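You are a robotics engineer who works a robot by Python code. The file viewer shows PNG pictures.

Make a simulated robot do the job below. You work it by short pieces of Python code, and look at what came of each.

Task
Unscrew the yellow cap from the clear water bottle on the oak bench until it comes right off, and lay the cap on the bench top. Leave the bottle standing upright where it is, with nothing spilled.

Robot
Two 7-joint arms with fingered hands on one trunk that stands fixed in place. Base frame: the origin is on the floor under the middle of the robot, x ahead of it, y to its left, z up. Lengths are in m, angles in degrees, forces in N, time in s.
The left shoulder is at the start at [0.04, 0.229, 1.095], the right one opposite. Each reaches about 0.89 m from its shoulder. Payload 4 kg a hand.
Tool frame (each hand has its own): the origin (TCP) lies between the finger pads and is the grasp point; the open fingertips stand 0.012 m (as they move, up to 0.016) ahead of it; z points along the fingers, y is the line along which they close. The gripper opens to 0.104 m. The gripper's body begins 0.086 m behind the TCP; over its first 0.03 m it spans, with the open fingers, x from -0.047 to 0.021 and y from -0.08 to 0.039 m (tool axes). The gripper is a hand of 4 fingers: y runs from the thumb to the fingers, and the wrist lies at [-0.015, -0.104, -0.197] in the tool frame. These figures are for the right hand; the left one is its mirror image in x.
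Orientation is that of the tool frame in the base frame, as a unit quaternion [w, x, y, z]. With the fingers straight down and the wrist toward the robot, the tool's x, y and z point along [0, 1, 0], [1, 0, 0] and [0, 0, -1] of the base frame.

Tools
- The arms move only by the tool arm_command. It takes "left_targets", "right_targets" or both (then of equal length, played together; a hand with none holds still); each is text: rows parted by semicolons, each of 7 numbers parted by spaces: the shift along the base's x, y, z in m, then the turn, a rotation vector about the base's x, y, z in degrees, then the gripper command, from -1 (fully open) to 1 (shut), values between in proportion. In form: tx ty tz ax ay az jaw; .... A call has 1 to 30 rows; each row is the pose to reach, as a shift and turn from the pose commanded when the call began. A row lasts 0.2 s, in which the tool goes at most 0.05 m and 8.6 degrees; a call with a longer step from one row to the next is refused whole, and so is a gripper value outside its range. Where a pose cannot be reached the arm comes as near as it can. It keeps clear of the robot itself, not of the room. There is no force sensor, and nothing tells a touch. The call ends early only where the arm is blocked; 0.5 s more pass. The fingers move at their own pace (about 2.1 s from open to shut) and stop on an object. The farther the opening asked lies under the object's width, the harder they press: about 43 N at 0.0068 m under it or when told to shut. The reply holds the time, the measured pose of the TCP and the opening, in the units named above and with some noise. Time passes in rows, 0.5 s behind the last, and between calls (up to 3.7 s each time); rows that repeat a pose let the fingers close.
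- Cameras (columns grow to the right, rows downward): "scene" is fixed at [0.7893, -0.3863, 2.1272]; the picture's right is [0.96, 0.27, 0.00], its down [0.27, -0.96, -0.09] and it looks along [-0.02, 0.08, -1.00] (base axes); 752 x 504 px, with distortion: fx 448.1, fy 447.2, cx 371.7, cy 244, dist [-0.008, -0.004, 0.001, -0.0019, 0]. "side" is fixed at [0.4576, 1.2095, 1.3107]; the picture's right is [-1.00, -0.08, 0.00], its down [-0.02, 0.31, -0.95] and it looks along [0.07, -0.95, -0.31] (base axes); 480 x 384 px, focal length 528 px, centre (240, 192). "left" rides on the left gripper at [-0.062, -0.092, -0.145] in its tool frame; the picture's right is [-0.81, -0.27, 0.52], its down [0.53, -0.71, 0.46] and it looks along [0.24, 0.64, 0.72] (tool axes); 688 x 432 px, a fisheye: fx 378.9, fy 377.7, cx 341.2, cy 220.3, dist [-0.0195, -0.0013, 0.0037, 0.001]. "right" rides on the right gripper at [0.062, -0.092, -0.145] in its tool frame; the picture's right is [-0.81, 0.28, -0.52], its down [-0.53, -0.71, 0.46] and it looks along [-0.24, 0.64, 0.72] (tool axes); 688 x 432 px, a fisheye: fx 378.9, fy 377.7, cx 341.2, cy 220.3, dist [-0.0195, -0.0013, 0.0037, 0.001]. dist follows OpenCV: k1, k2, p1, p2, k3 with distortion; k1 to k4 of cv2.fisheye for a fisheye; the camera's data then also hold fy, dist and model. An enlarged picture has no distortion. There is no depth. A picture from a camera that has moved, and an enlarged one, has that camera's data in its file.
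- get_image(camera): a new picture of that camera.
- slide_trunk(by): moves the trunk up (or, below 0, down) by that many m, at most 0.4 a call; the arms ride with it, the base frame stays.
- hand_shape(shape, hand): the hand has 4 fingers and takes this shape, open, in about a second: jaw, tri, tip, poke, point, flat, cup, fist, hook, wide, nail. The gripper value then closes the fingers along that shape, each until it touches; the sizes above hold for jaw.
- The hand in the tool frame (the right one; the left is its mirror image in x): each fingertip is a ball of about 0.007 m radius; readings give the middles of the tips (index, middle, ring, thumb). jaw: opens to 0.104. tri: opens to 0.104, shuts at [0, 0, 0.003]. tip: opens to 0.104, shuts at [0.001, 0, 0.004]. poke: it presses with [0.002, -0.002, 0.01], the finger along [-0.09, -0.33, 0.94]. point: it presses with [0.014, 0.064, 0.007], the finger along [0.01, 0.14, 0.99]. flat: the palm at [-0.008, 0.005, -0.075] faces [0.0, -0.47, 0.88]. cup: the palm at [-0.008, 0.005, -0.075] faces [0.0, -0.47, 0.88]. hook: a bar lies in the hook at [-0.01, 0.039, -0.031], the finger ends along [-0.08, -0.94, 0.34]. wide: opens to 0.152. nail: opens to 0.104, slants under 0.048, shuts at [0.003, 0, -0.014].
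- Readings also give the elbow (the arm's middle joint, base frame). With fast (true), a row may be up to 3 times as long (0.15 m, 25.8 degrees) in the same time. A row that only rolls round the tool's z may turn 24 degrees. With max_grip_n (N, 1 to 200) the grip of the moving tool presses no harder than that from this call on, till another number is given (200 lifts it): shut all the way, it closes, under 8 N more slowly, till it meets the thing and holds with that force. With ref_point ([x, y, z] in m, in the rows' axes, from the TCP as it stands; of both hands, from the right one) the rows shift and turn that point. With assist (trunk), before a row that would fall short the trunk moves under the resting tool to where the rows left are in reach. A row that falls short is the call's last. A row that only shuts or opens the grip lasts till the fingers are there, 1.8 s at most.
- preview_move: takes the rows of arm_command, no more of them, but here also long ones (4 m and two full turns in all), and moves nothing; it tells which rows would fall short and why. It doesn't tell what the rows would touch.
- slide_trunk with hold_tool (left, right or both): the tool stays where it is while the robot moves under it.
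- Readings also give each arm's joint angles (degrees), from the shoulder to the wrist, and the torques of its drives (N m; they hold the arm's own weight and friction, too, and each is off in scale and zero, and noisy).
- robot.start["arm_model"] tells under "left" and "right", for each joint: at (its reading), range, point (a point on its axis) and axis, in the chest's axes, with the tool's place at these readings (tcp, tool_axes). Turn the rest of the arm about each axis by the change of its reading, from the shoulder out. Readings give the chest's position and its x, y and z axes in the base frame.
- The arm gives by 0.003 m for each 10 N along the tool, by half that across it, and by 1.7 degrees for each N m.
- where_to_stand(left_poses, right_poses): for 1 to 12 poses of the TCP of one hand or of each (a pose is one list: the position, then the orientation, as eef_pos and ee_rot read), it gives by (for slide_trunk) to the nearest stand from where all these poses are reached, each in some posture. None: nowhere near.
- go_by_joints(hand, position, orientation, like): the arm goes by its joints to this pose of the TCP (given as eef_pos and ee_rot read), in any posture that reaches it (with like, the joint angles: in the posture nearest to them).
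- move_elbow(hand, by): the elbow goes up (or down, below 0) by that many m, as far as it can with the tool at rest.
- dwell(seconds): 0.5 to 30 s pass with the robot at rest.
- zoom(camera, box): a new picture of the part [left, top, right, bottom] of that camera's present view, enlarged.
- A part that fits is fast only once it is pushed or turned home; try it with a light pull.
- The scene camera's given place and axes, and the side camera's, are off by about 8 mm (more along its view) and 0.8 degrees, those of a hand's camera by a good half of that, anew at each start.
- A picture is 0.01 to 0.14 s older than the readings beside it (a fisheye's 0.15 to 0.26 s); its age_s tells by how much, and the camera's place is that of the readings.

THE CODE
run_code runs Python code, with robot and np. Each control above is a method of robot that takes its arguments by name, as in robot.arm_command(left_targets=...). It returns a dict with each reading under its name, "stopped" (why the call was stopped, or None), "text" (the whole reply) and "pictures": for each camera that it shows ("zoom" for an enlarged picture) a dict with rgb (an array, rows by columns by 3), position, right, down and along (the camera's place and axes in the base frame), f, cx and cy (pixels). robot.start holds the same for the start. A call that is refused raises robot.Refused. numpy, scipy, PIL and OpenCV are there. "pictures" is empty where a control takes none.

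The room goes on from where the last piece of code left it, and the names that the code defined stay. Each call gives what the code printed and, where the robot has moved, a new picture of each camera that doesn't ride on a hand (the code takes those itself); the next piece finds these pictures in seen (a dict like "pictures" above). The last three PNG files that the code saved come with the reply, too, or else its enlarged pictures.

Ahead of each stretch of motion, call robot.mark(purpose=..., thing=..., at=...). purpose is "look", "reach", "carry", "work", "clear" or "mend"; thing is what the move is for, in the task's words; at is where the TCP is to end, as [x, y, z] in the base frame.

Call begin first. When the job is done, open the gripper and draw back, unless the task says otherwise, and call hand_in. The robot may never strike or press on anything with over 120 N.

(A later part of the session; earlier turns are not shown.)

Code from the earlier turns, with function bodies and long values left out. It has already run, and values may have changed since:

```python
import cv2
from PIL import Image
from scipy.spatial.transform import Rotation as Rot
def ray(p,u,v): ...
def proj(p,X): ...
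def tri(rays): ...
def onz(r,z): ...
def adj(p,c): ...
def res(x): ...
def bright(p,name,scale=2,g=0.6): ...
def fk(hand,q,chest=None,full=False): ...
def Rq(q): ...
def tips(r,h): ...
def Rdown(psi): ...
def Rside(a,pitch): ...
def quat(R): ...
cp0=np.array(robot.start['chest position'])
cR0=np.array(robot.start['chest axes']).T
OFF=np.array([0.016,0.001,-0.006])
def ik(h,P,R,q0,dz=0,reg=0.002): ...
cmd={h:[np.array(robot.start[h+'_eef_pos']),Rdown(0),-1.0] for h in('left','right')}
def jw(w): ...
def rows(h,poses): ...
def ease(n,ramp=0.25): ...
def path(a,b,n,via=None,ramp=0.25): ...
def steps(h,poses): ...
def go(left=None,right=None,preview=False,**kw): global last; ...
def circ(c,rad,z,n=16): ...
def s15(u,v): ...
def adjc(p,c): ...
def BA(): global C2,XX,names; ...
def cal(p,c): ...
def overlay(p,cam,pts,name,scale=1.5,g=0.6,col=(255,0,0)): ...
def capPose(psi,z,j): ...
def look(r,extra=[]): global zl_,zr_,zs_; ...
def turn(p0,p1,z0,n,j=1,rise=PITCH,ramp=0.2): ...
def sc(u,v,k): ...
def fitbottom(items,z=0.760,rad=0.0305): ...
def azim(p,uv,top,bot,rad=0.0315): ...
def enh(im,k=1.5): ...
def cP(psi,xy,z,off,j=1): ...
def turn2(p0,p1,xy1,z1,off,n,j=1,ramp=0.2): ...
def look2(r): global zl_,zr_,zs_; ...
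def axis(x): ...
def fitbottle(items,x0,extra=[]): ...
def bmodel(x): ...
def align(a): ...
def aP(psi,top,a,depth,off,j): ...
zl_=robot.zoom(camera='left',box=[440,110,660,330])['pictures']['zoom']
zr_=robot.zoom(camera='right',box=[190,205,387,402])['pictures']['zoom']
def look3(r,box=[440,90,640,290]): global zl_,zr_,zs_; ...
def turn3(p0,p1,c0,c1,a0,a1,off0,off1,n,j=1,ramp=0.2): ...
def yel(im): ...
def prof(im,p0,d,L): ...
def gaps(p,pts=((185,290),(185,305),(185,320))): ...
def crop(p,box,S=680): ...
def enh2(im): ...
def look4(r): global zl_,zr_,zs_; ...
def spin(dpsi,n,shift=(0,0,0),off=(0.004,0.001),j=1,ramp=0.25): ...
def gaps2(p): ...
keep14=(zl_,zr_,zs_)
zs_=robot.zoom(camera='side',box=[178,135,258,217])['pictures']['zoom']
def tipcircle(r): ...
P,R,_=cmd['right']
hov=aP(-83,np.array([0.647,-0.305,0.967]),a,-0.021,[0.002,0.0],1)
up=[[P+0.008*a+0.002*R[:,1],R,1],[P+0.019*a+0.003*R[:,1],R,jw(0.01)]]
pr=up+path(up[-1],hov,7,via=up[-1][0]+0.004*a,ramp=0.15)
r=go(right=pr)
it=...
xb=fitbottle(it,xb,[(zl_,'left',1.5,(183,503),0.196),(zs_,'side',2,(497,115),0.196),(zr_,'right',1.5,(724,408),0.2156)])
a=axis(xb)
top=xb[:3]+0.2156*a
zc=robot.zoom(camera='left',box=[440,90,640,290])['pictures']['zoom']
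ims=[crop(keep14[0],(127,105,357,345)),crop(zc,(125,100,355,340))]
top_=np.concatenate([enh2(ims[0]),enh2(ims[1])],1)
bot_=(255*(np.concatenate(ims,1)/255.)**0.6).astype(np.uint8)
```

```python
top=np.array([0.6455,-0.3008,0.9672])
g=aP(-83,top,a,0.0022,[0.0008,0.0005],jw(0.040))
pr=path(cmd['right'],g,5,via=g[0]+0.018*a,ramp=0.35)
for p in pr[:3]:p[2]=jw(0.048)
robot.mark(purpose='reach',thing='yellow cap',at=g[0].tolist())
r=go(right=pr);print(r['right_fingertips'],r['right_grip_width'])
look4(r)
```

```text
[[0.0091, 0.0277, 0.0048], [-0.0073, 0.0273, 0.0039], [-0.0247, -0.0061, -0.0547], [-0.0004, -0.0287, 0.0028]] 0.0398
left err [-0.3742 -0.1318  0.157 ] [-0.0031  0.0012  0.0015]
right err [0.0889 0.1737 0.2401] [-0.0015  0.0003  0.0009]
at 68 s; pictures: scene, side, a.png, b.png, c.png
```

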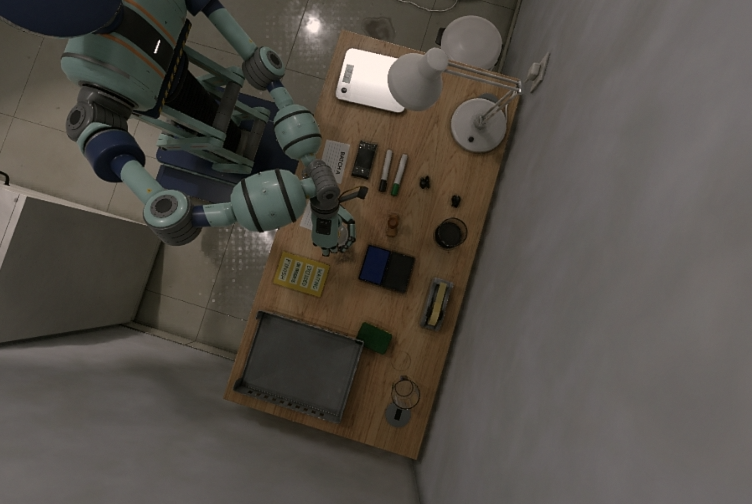

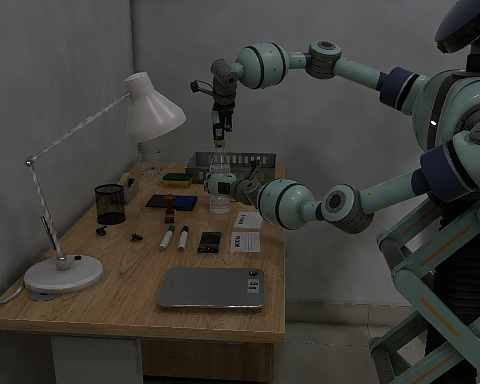

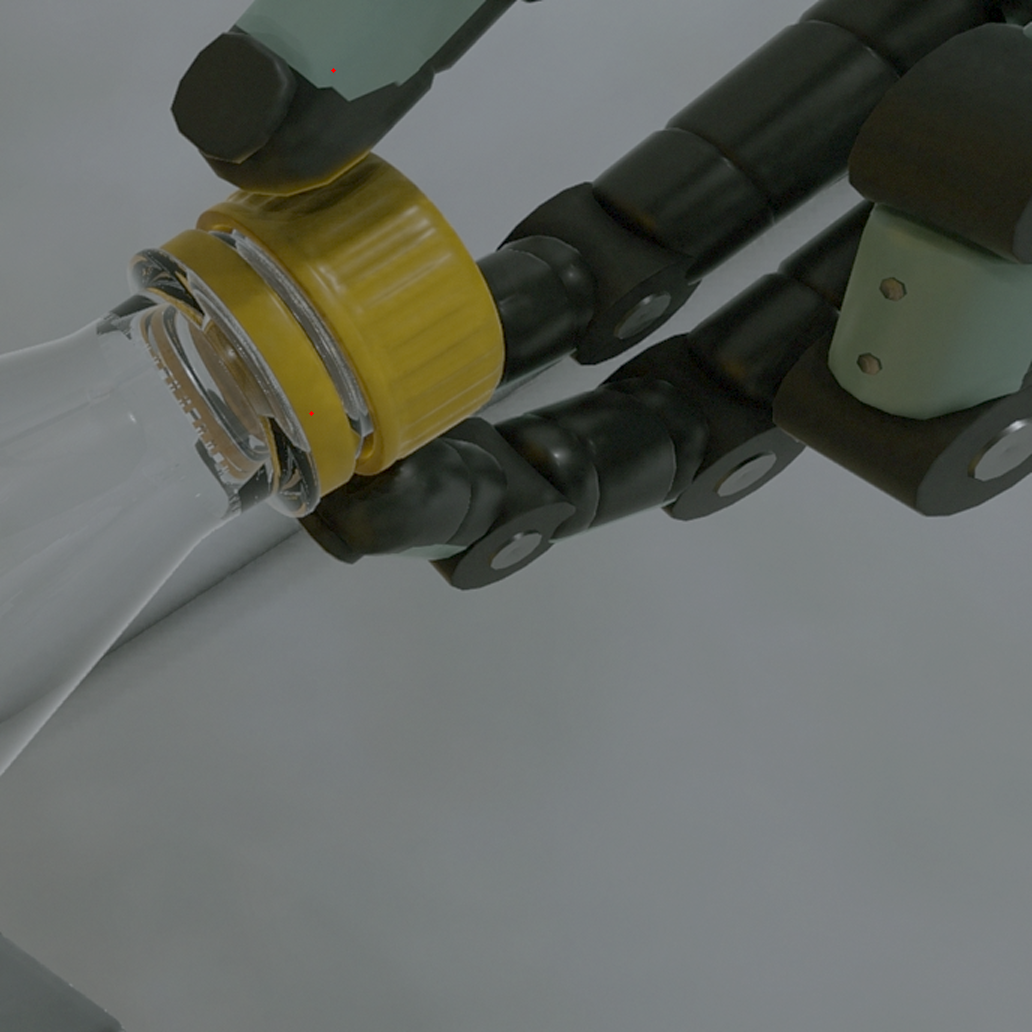

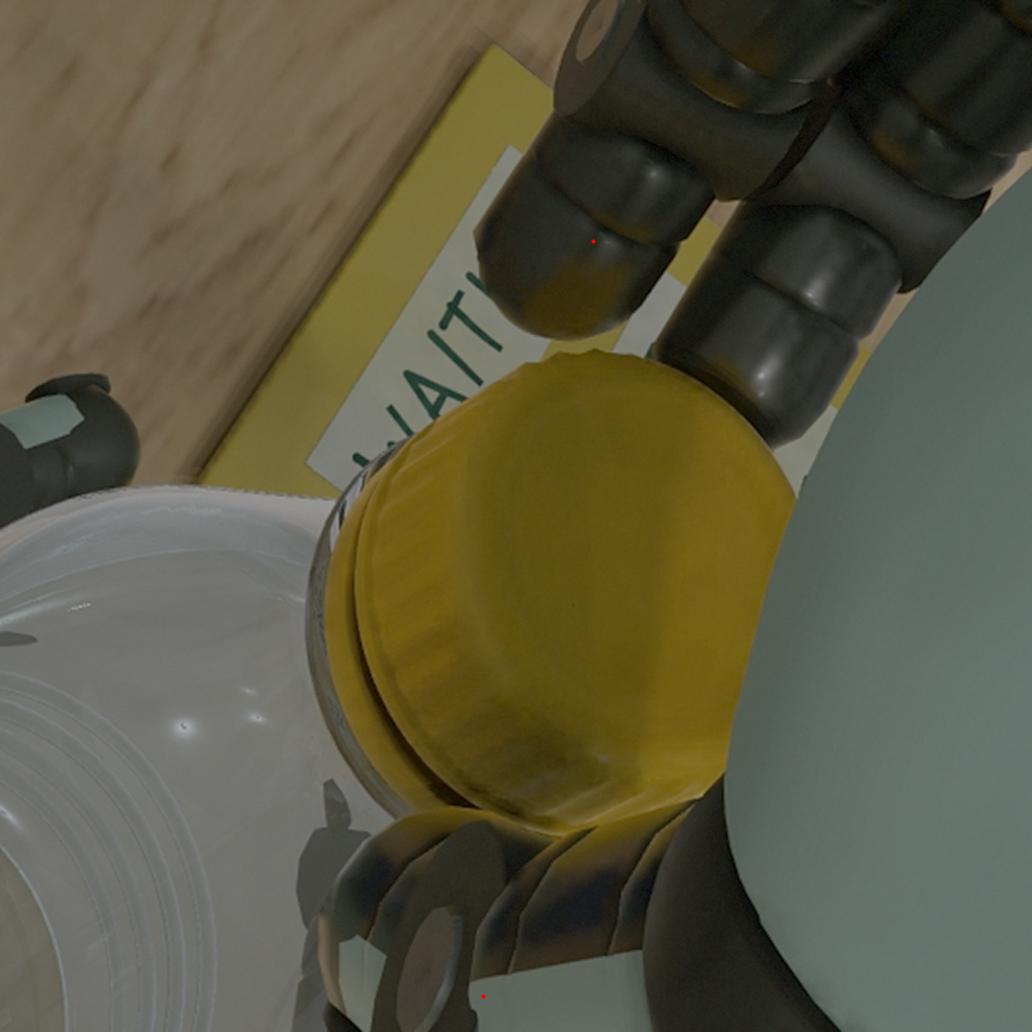

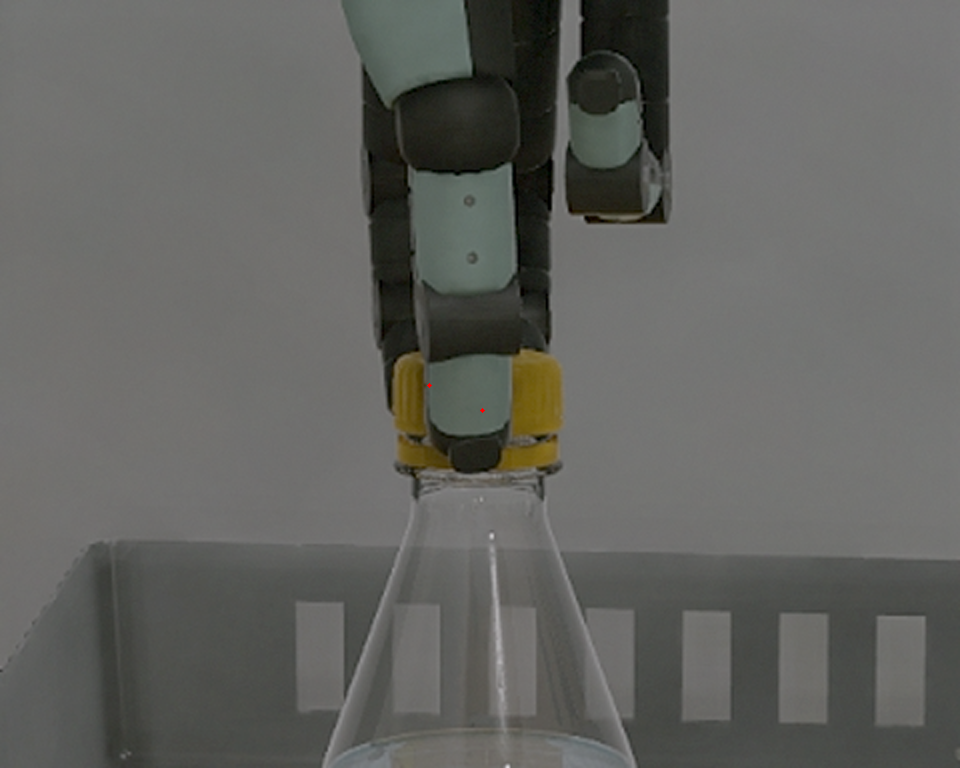

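```python
P,R,j=cmd['right']
P1=P-0.0007*R[:,0]-0.0006*R[:,2]
def rollz(R,deg): return R@Rot.from_euler('z',-deg,degrees=True).as_matrix()
pr=[[P1,R,jw(0.034)],[P1,R,1],[P1,R,1],[P1,R,1]]+[[P1,rollz(R,d_),1] for d_ in(16,39.5,63,75)]
robot.mark(purpose='work',thing='yellow cap',at=P1.tolist())
r=go(right=pr,max_grip_n=200);psi=-8;print(r['text']);tipcircle(r)
look4(r);gaps2(zl_)
```

```text
t: 70.0
left_eef_pos: [0.6443, -0.3264, 0.8554]
left_ee_rot: [0.492, 0.498, 0.548, -0.457]
left_grip_width: 0.0319
left_shape: jaw
left_fingertips: [[-0.005, 0.0208, 0.0019], [0.0108, 0.0145, 0.001], [0.0276, 0.0167, -0.0028], [-0.0019, -0.0177, 0.0007]]
left_joint angles: [51.3, -19.0, -56.9, 41.8, -21.8, -3.2, 141.2]
left_joint torques: [26.46, -10.99, 1.08, 7.27, -0.49, 1.16, -0.09]
left_elbow: [0.2981, 0.0927, 0.9087]
right_eef_pos: [0.644, -0.3035, 0.9641]
right_ee_rot: [-0.039, 0.757, 0.651, 0.03]
right_grip_width: 0.0162
right_shape: tri
right_fingertips: [[0.0058, 0.021, 0.0042], [-0.0116, 0.0043, -0.0007], [-0.0257, -0.0044, -0.065], [0.0229, -0.0094, -0.0021]]
right_joint angles: [113.3, 53.3, -110.5, 93.3, 78.0, -59.9, 55.2]
right_joint torques: [22.36, -7.58, 9.63, 0.31, 0.27, 2.0, -0.01]
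right_elbow: [0.2531, -0.489, 1.1735]
right joints allow a turn about the tool's z of: [120.0, -100.0]
trunk travel left (down, up): [-0.3, 0.207]
chest position: [0.015, -0.0002, 1.0931]
chest axes: [[0.9999, 0.0, -0.0142], [0.0, 1.0, 0.0003], [0.0142, -0.0003, 0.9999]]
tips circle [7.4172 1.9003] 19.168030474102846 angles [ 94.8399 172.8082 -36.1244]
left err [-0.6476 -0.2449  1.0164] [-0.0006  0.0028  0.004 ]
right err [-0.432  -0.2786 -0.6231] [-0.0011 -0.0028 -0.001 ]
[ 4.2 22.  30.5 14.  89.2] [ 4.  23.2 33.2  6.8 82. ] [76.5]
at 70 s; pictures: scene, side, a.png, b.png, c.png
```

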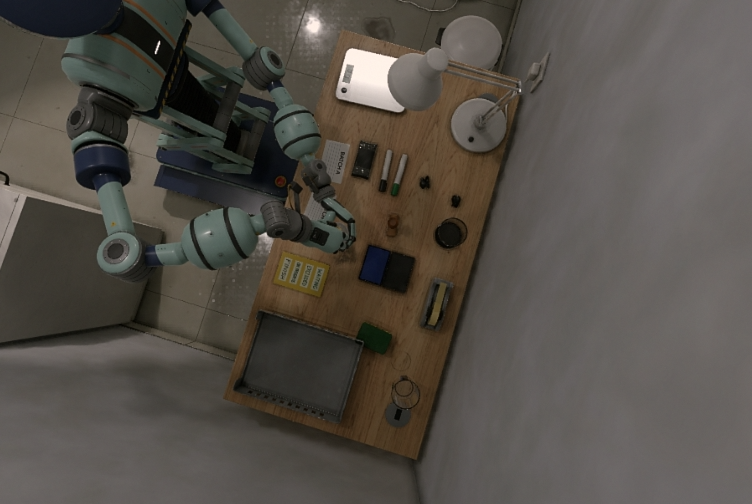

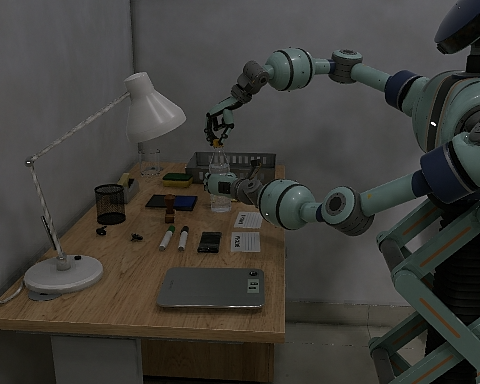

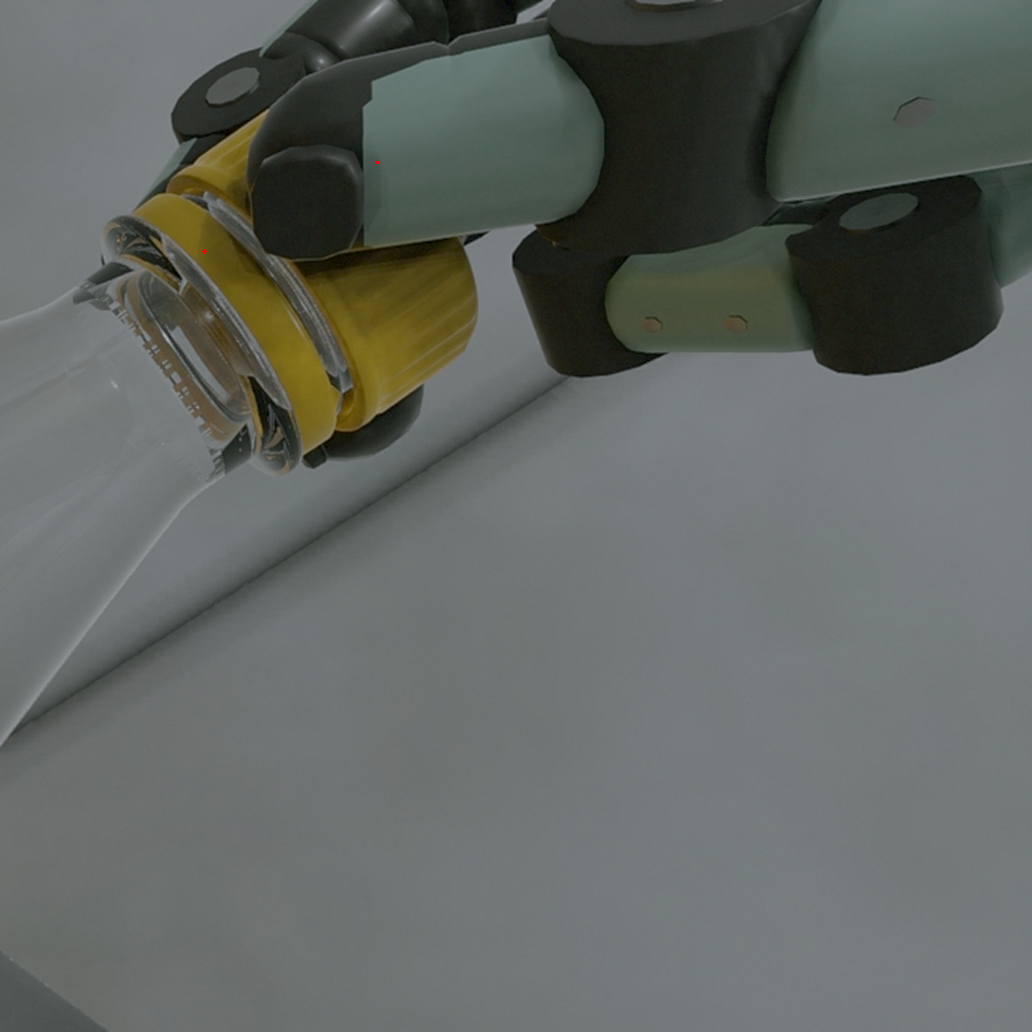

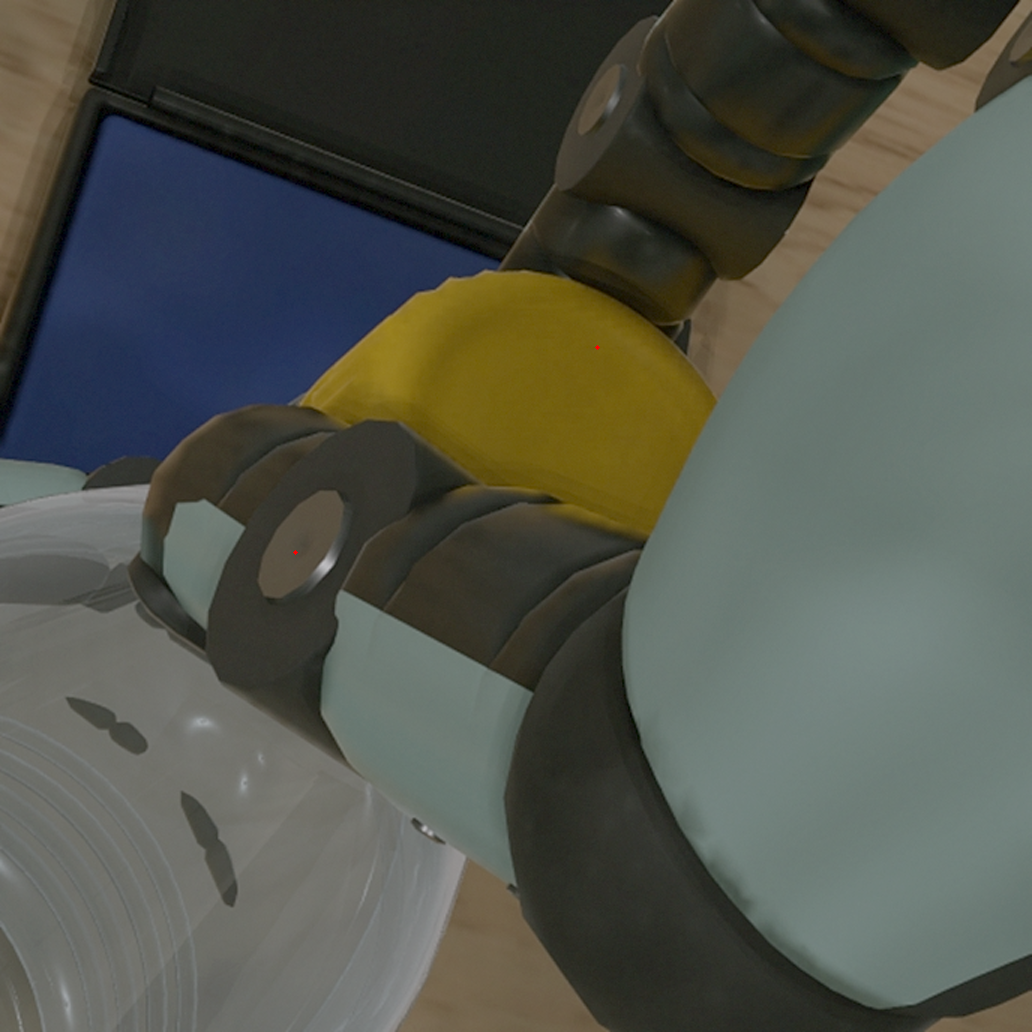

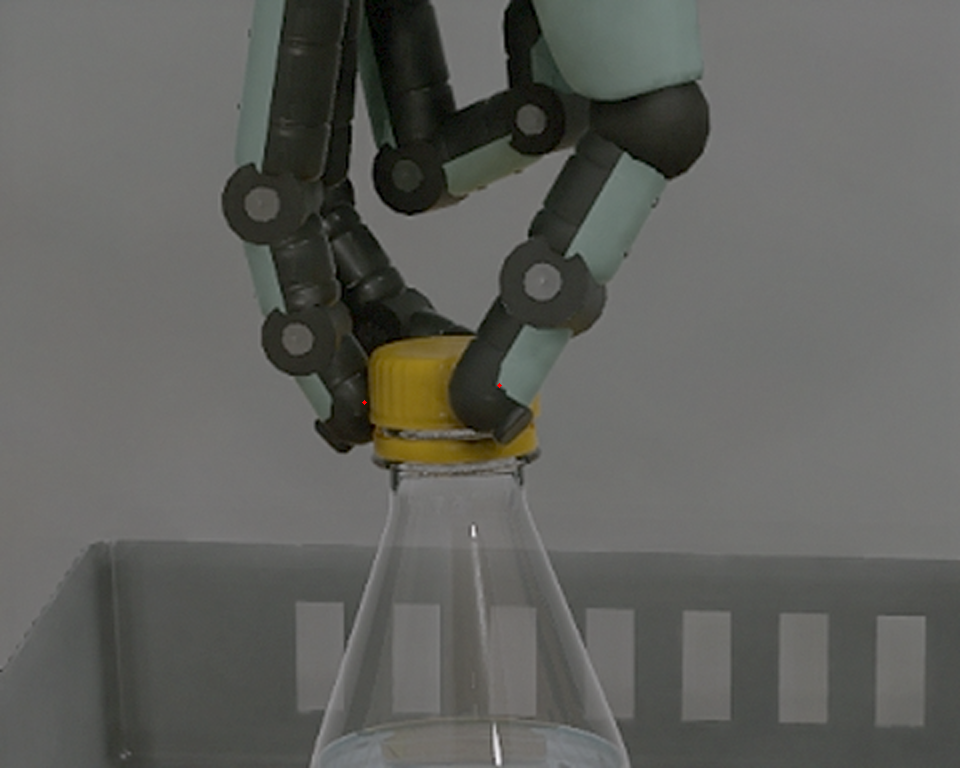

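```python
r19=r
def Rsd(az,ax):
    az=np.radians(az);z=np.array([np.cos(az),np.sin(az),0]);x=np.array([0,0,1.])
    return align(ax)@np.stack([x,np.cross(z,x),z],1)
mid=top-0.007*a
P,R,_=cmd['right']
for az0 in(25,40,55):
    Rs=Rsd(az0,a);pre=[mid-0.05*Rs[:,2]+0.004*a,Rs,-0.2]
    up=[[P,R,jw(0.055)],[P+0.012*a,R,jw(0.055)],[P+0.028*a,R,jw(0.055)]]
    pp=up+path(up[-1],pre,16,via=mid-0.055*Rs[:,2]+0.05*a,ramp=0.15)
    tt=[[mid-0.003*Rsd(x,a)[:,2],Rsd(x,a),0] for x in range(az0,az0+80,10)]
    print(az0,steps('right',pp),go(right=pp+tt,preview=True)['text'].split('\n')[0][:300])
    q=np.array(r['right_joint angles'])
    for i,p in enumerate(pp+tt):
        q,e=ik('right',p[0],p[1],q)
        if i in(10,18) or i>18 and i%2==1:print('  ',i,np.round(q),round(e,1),fk('right',q,(cp0+OFF,cR0),True)[2][[3,5]].ravel().round(2))
```

```text
25 [np.float64(0.015999999999999986), np.float64(7.548332957249705)] every row is in reach
   10 [ 103.   77. -104.  118.   40.  -41.  118.] 0.0 [ 0.16 -0.56  1.11  0.42 -0.38  1.09]
   18 [ 16.  57. -28. 125. -21. -58. 171.] 0.0 [ 0.14 -0.51  0.9   0.38 -0.31  0.95]
   19 [ 24.  49. -32. 118. -21. -57. 166.] 0.0 [ 0.18 -0.48  0.88  0.42 -0.29  0.95]
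   21 [ 21.  58. -29. 111. -15. -26. 171.] 0.0 [ 0.15 -0.51  0.92  0.43 -0.37  0.94]
   23 [ 28.  62. -34.  96. -10.   7. 171.] 0.0 [ 0.16 -0.52  0.94  0.47 -0.44  0.93]
   25 [ 46.  59. -51.  75.  -7.  39. 171.] 0.0 [ 0.21 -0.51  0.97  0.52 -0.49  0.93]
40 [np.float64(0.015999999999999986), np.float64(7.125273515090034)] every row is in reach
   10 [ 105.   78. -105.  111.   58.  -31.   98.] 0.0 [ 0.16 -0.56  1.11  0.44 -0.41  1.1 ]
   18 [  8.  61. -17. 118. -16. -30. 171.] 0.0 [ 0.11 -0.52  0.92  0.39 -0.38  0.94]
   19 [ 19.  54. -25. 113. -14. -33. 165.] 0.0 [ 0.15 -0.5   0.9   0.42 -0.35  0.94]
   21 [ 25.  61. -31. 101.  -8.  -1. 168.] 0.0 [ 0.16 -0.52  0.94  0.45 -0.42  0.93]
   23 [ 41.  61. -46.  81.  -8.  31. 171.] 0.0 [ 0.2  -0.52  0.96  0.51 -0.48  0.93]
   25 [ 60.  51. -63.  54.  -6.  65. 171.] 0.0 [ 0.27 -0.48  0.98  0.58 -0.51  0.92]
55 [np.float64(0.015999999999999986), np.float64(6.813949807162515)] right hand would fall short: row 26, 27 (row 26: the arm is stretched; short by 0.001 m and 5.0 degrees; no clear posture reaches the last pose from here; it does with the tool turned by [0.0, 3.0, -30.0] degrees about the base axes; with assist the robot looks for a place from which the rows are in
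   10 [ 105.   76. -106.  103.   87.  -27.   69.] 0.0 [ 0.16 -0.56  1.11  0.46 -0.45  1.1 ]
   18 [  9.  61. -13. 106.  31.  -5. 127.] 0.0 [ 0.11 -0.53  0.92  0.42 -0.44  0.94]
   19 [ 18.  54. -19. 104.  28. -10. 124.] 0.0 [ 0.15 -0.5   0.9   0.44 -0.4   0.94]
   21 [ 48.  66. -59.  87.  15.  23. 153.] 0.0 [ 0.19 -0.53  0.99  0.49 -0.46  0.93]
   23 [ 61.  56. -70.  62.   2.  56. 167.] 0.0 [ 0.25 -0.5   0.99  0.56 -0.51  0.92]
   25 [ 73.  31. -85.  11.   5.  99. 168.] 5.6 [ 0.35 -0.38  1.    0.63 -0.52  0.92]
at 70 s; pictures: scene, side
```

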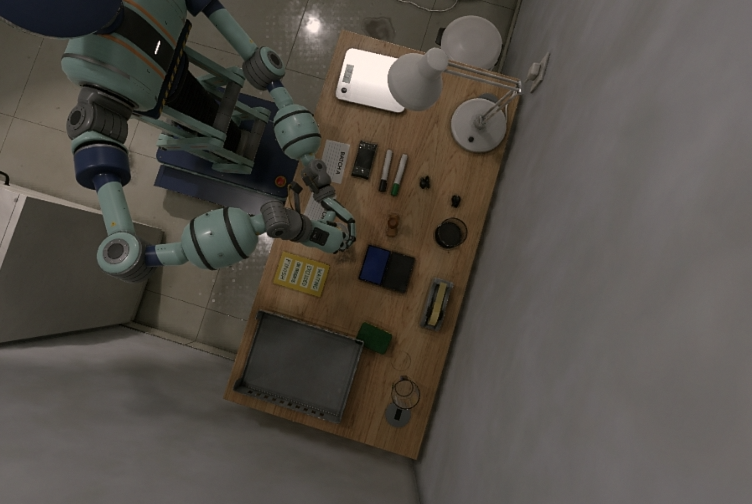

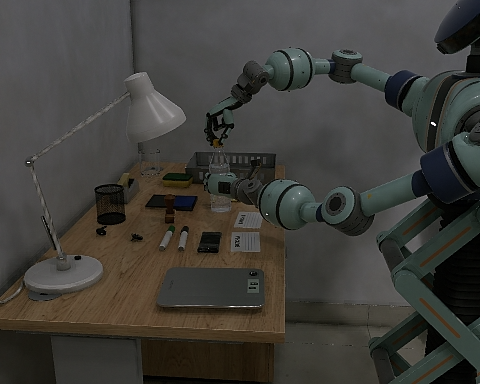

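```python
az=25;Rs=Rsd(az,a);pre=[mid-0.048*Rs[:,2]+0.002*a,Rs,jw(0.07)]
P,R,_=cmd['right'];R1=rollz(R,-8)
up=[[P,R1,jw(0.04)],[P,R1,jw(0.056)],[P+0.012*a,R1,jw(0.06)],[P+0.028*a,R1,jw(0.064)]]
pp=up+path(up[-1],pre,17,via=mid-0.058*Rs[:,2]+0.05*a,ramp=0.2)
print(steps('right',pp));t=go(right=pp,preview=True)['text'];assert t.startswith('every'),t
robot.mark(purpose='mend',thing='yellow cap (grip it from the side)',at=mid.tolist())
r=go(right=pp);print(r['stopped'])
r=robot.hand_shape(shape='tip',hand='right');print(r['text'])
def look5(r,m=[]):
    global zl_,zr_,zs_,zc_
    zl_=robot.zoom(camera='left',box=[420,70,660,310])['pictures']['zoom']
    zr_=robot.zoom(camera='right',box=[220,170,440,390])['pictures']['zoom']
    zs_=robot.zoom(camera='side',box=[190,118,270,182])['pictures']['zoom']
    zc_=robot.zoom(camera='scene',box=[290,200,370,270])['pictures']['zoom']
    overlay(zl_,'left',m+[[0,0,9]],'a.png');overlay(zr_,'right',m+[[0,0,9]],'b.png')
    A=(255*(zs_['rgb']/255.)**0.6).astype(np.uint8);Cc=(255*(zc_['rgb']/255.)**0.6).astype(np.uint8)
    A=cv2.resize(A,None,fx=2,fy=2,interpolation=cv2.INTER_CUBIC);Cc=cv2.resize(Cc[:,96:656],None,fx=768/503,fy=768/503,interpolation=cv2.INTER_CUBIC)
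    Image.fromarray(np.concatenate([A[:,:800],Cc[:768]],1)).save('c.png')
    for h in('left','right'):
        print(h,'err',np.degrees((Rq(r[h+'_ee_rot'])*Rot.from_matrix(cmd[h][1]).inv()).as_rotvec()),np.array(r[h+'_eef_pos'])-cmd[h][0])
look5(r,bmodel(xb)[-48:]+list(tips(r,'right')))
```

```text
[np.float64(0.015999999999999986), np.float64(8.0)]
None
t: 76.9
left_eef_pos: [0.6434, -0.329, 0.8519]
left_ee_rot: [0.488, 0.503, 0.546, -0.46]
left_grip_width: 0.0316
left_shape: jaw
left_fingertips: [[-0.0053, 0.0208, 0.002], [0.0108, 0.0145, 0.001], [0.0265, 0.0172, -0.0031], [-0.0003, -0.0172, 0.0002]]
left_joint angles: [51.9, -19.2, -57.6, 40.2, -19.5, -1.6, 139.8]
left_joint torques: [30.01, -10.96, 2.15, 7.39, -0.28, 1.33, -0.07]
left_elbow: [0.2986, 0.0903, 0.9108]
right_eef_pos: [0.5989, -0.319, 0.961]
right_ee_rot: [-0.192, 0.687, 0.118, 0.691]
right_grip_width: 0.0984
right_shape: tip
right_fingertips: [[-0.0005, 0.0579, 0.0012], [-0.009, -0.0039, -0.0462], [-0.0253, -0.0068, -0.0552], [-0.0009, -0.0594, 0.0021]]
right_joint angles: [17.8, 58.2, -30.1, 125.0, -22.1, -57.9, 173.3]
right_joint torques: [12.73, 13.82, 6.3, 4.33, -0.57, 0.3, 0.07]
right_elbow: [0.1262, -0.514, 0.9175]
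trunk travel left (down, up): [-0.3, 0.207]
chest position: [0.0149, 0.0006, 1.0944]
chest axes: [[0.9999, 0.0001, -0.014], [-0.0001, 1.0, 0.0002], [0.014, -0.0002, 0.9999]]
left err [-0.4319 -0.1944  0.2095] [-0.0015  0.0002  0.0005]
right err [-0.1329  0.3132  0.3742] [-0.003   0.0015  0.0004]
at 77 s; pictures: scene, side, a.png, b.png, c.png
```

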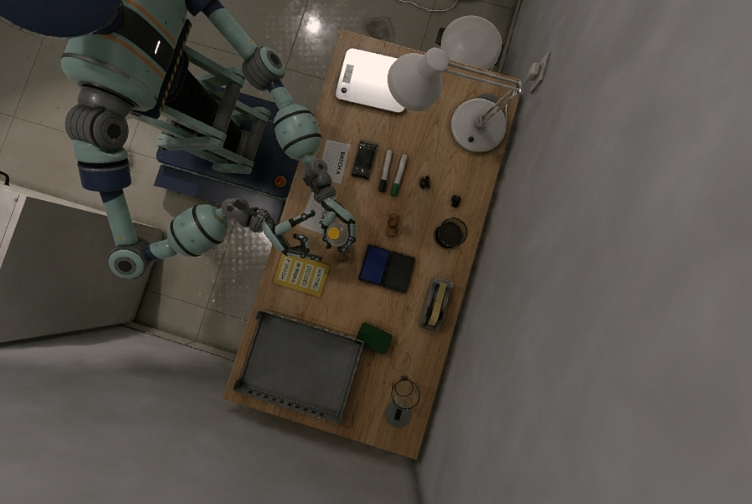

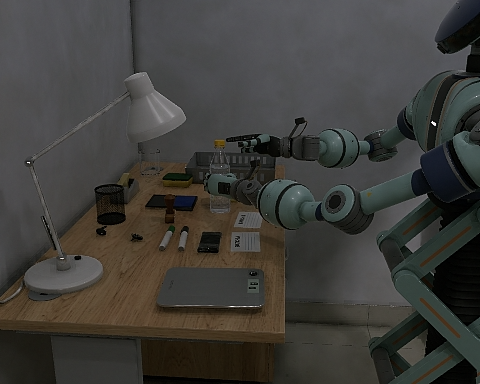

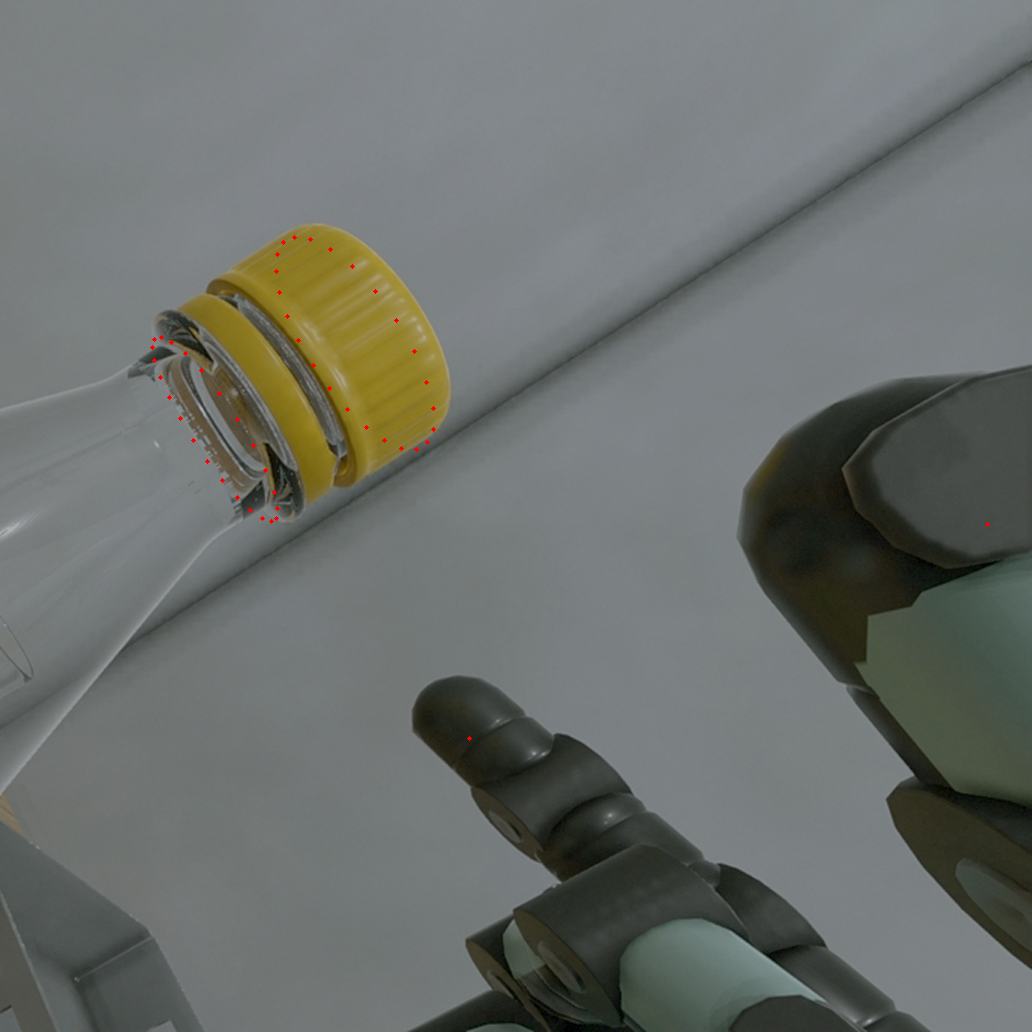

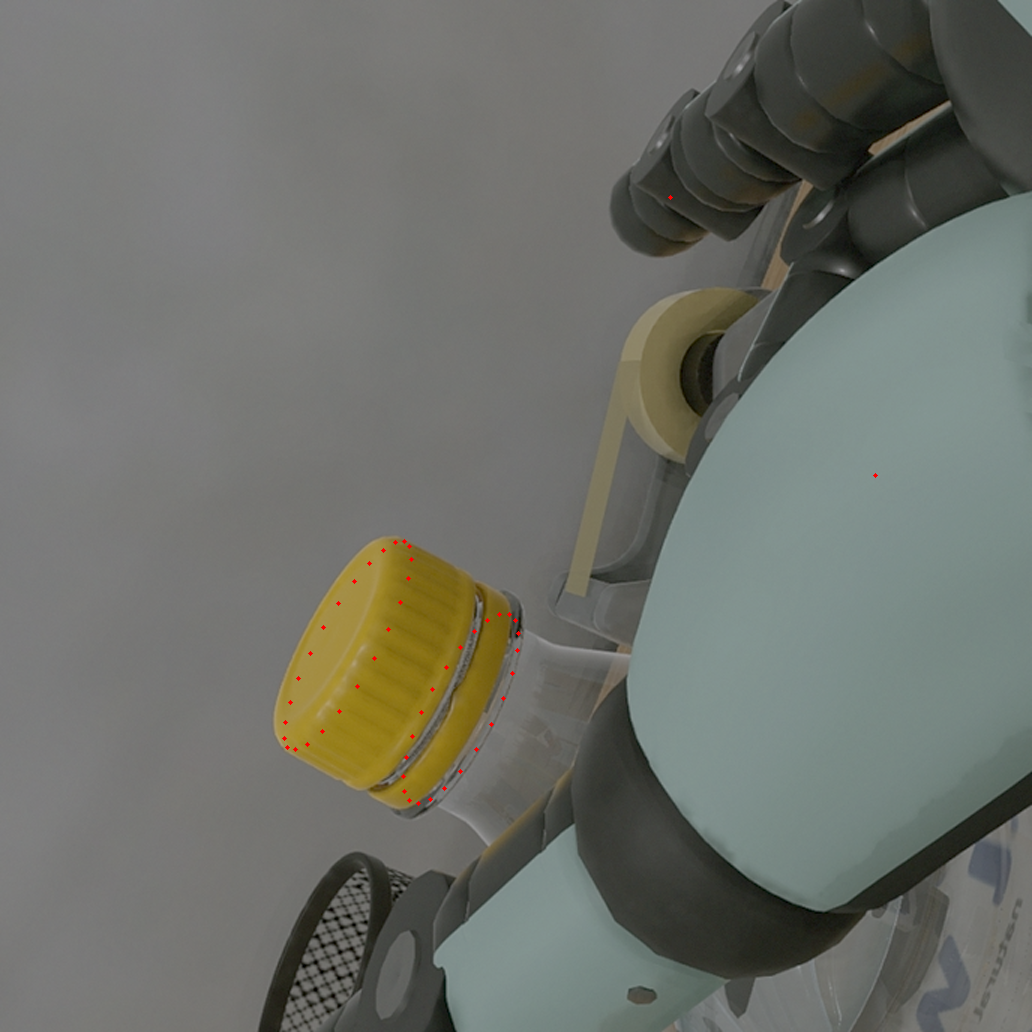

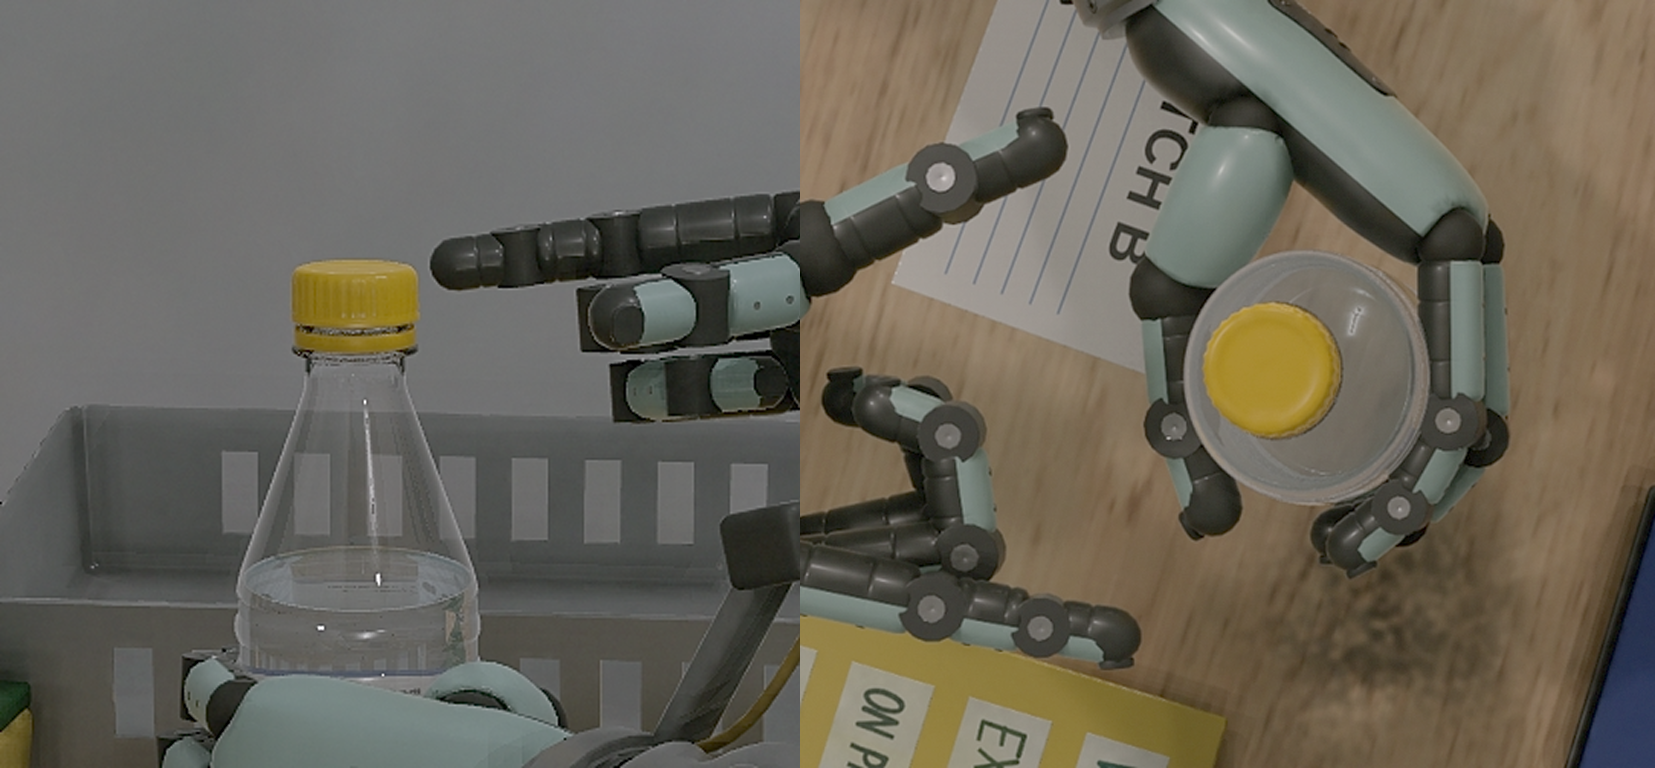

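```python
P,R,j=cmd['right']
G=P+0.0463*R[:,2]+0.002*R[:,1]+0.0005*R[:,0]
pr=path([P,R,jw(0.098)],[G,R,jw(0.04)],8,ramp=0.35)
for i,p in enumerate(pr):p[2]=jw(max(0.040,0.098-0.009*(i+1)))
t=go(right=pr,preview=True)['text'];assert t.startswith('every'),t
robot.mark(purpose='reach',thing='yellow cap',at=G.tolist())
r=go(right=pr);print(r['text'])
look5(r)
```

```text
t: 79.0
left_eef_pos: [0.6434, -0.3291, 0.852]
left_ee_rot: [0.488, 0.503, 0.546, -0.46]
left_grip_width: 0.0316
left_shape: jaw
left_fingertips: [[-0.0053, 0.0208, 0.002], [0.0108, 0.0145, 0.001], [0.0265, 0.0172, -0.0031], [-0.0003, -0.0172, 0.0002]]
left_joint angles: [51.9, -19.2, -57.6, 40.2, -19.5, -1.7, 139.8]
left_joint torques: [30.54, -10.32, 2.21, 7.38, -0.23, 1.27, -0.07]
left_elbow: [0.2986, 0.0903, 0.9108]
right_eef_pos: [0.6438, -0.3015, 0.9626]
right_ee_rot: [-0.192, 0.687, 0.118, 0.691]
right_grip_width: 0.0374
right_shape: tip
right_fingertips: [[0.0013, 0.0207, 0.0022], [-0.0094, -0.0042, -0.0483], [-0.026, -0.0076, -0.0562], [0.0007, -0.0244, 0.0016]]
right_joint angles: [19.2, 41.8, -21.6, 117.4, -19.2, -52.8, 155.4]
right_joint torques: [14.27, 11.08, 5.65, 5.85, -0.55, 0.71, 0.12]
right_elbow: [0.1543, -0.4498, 0.8538]
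right joints allow a turn about the tool's z of: [130.0, -50.0]
trunk travel left (down, up): [-0.3, 0.207]
chest position: [0.0149, 0.0006, 1.0944]
chest axes: [[0.9999, 0.0001, -0.014], [-0.0001, 1.0, 0.0003], [0.014, -0.0003, 0.9999]]
left err [-0.4319 -0.1944  0.2095] [-0.0015  0.0001  0.0006]
right err [-0.1329  0.3132  0.3742] [-0.001   0.0013  0.0001]
at 79 s; pictures: scene, side, a.png, b.png, c.png
```

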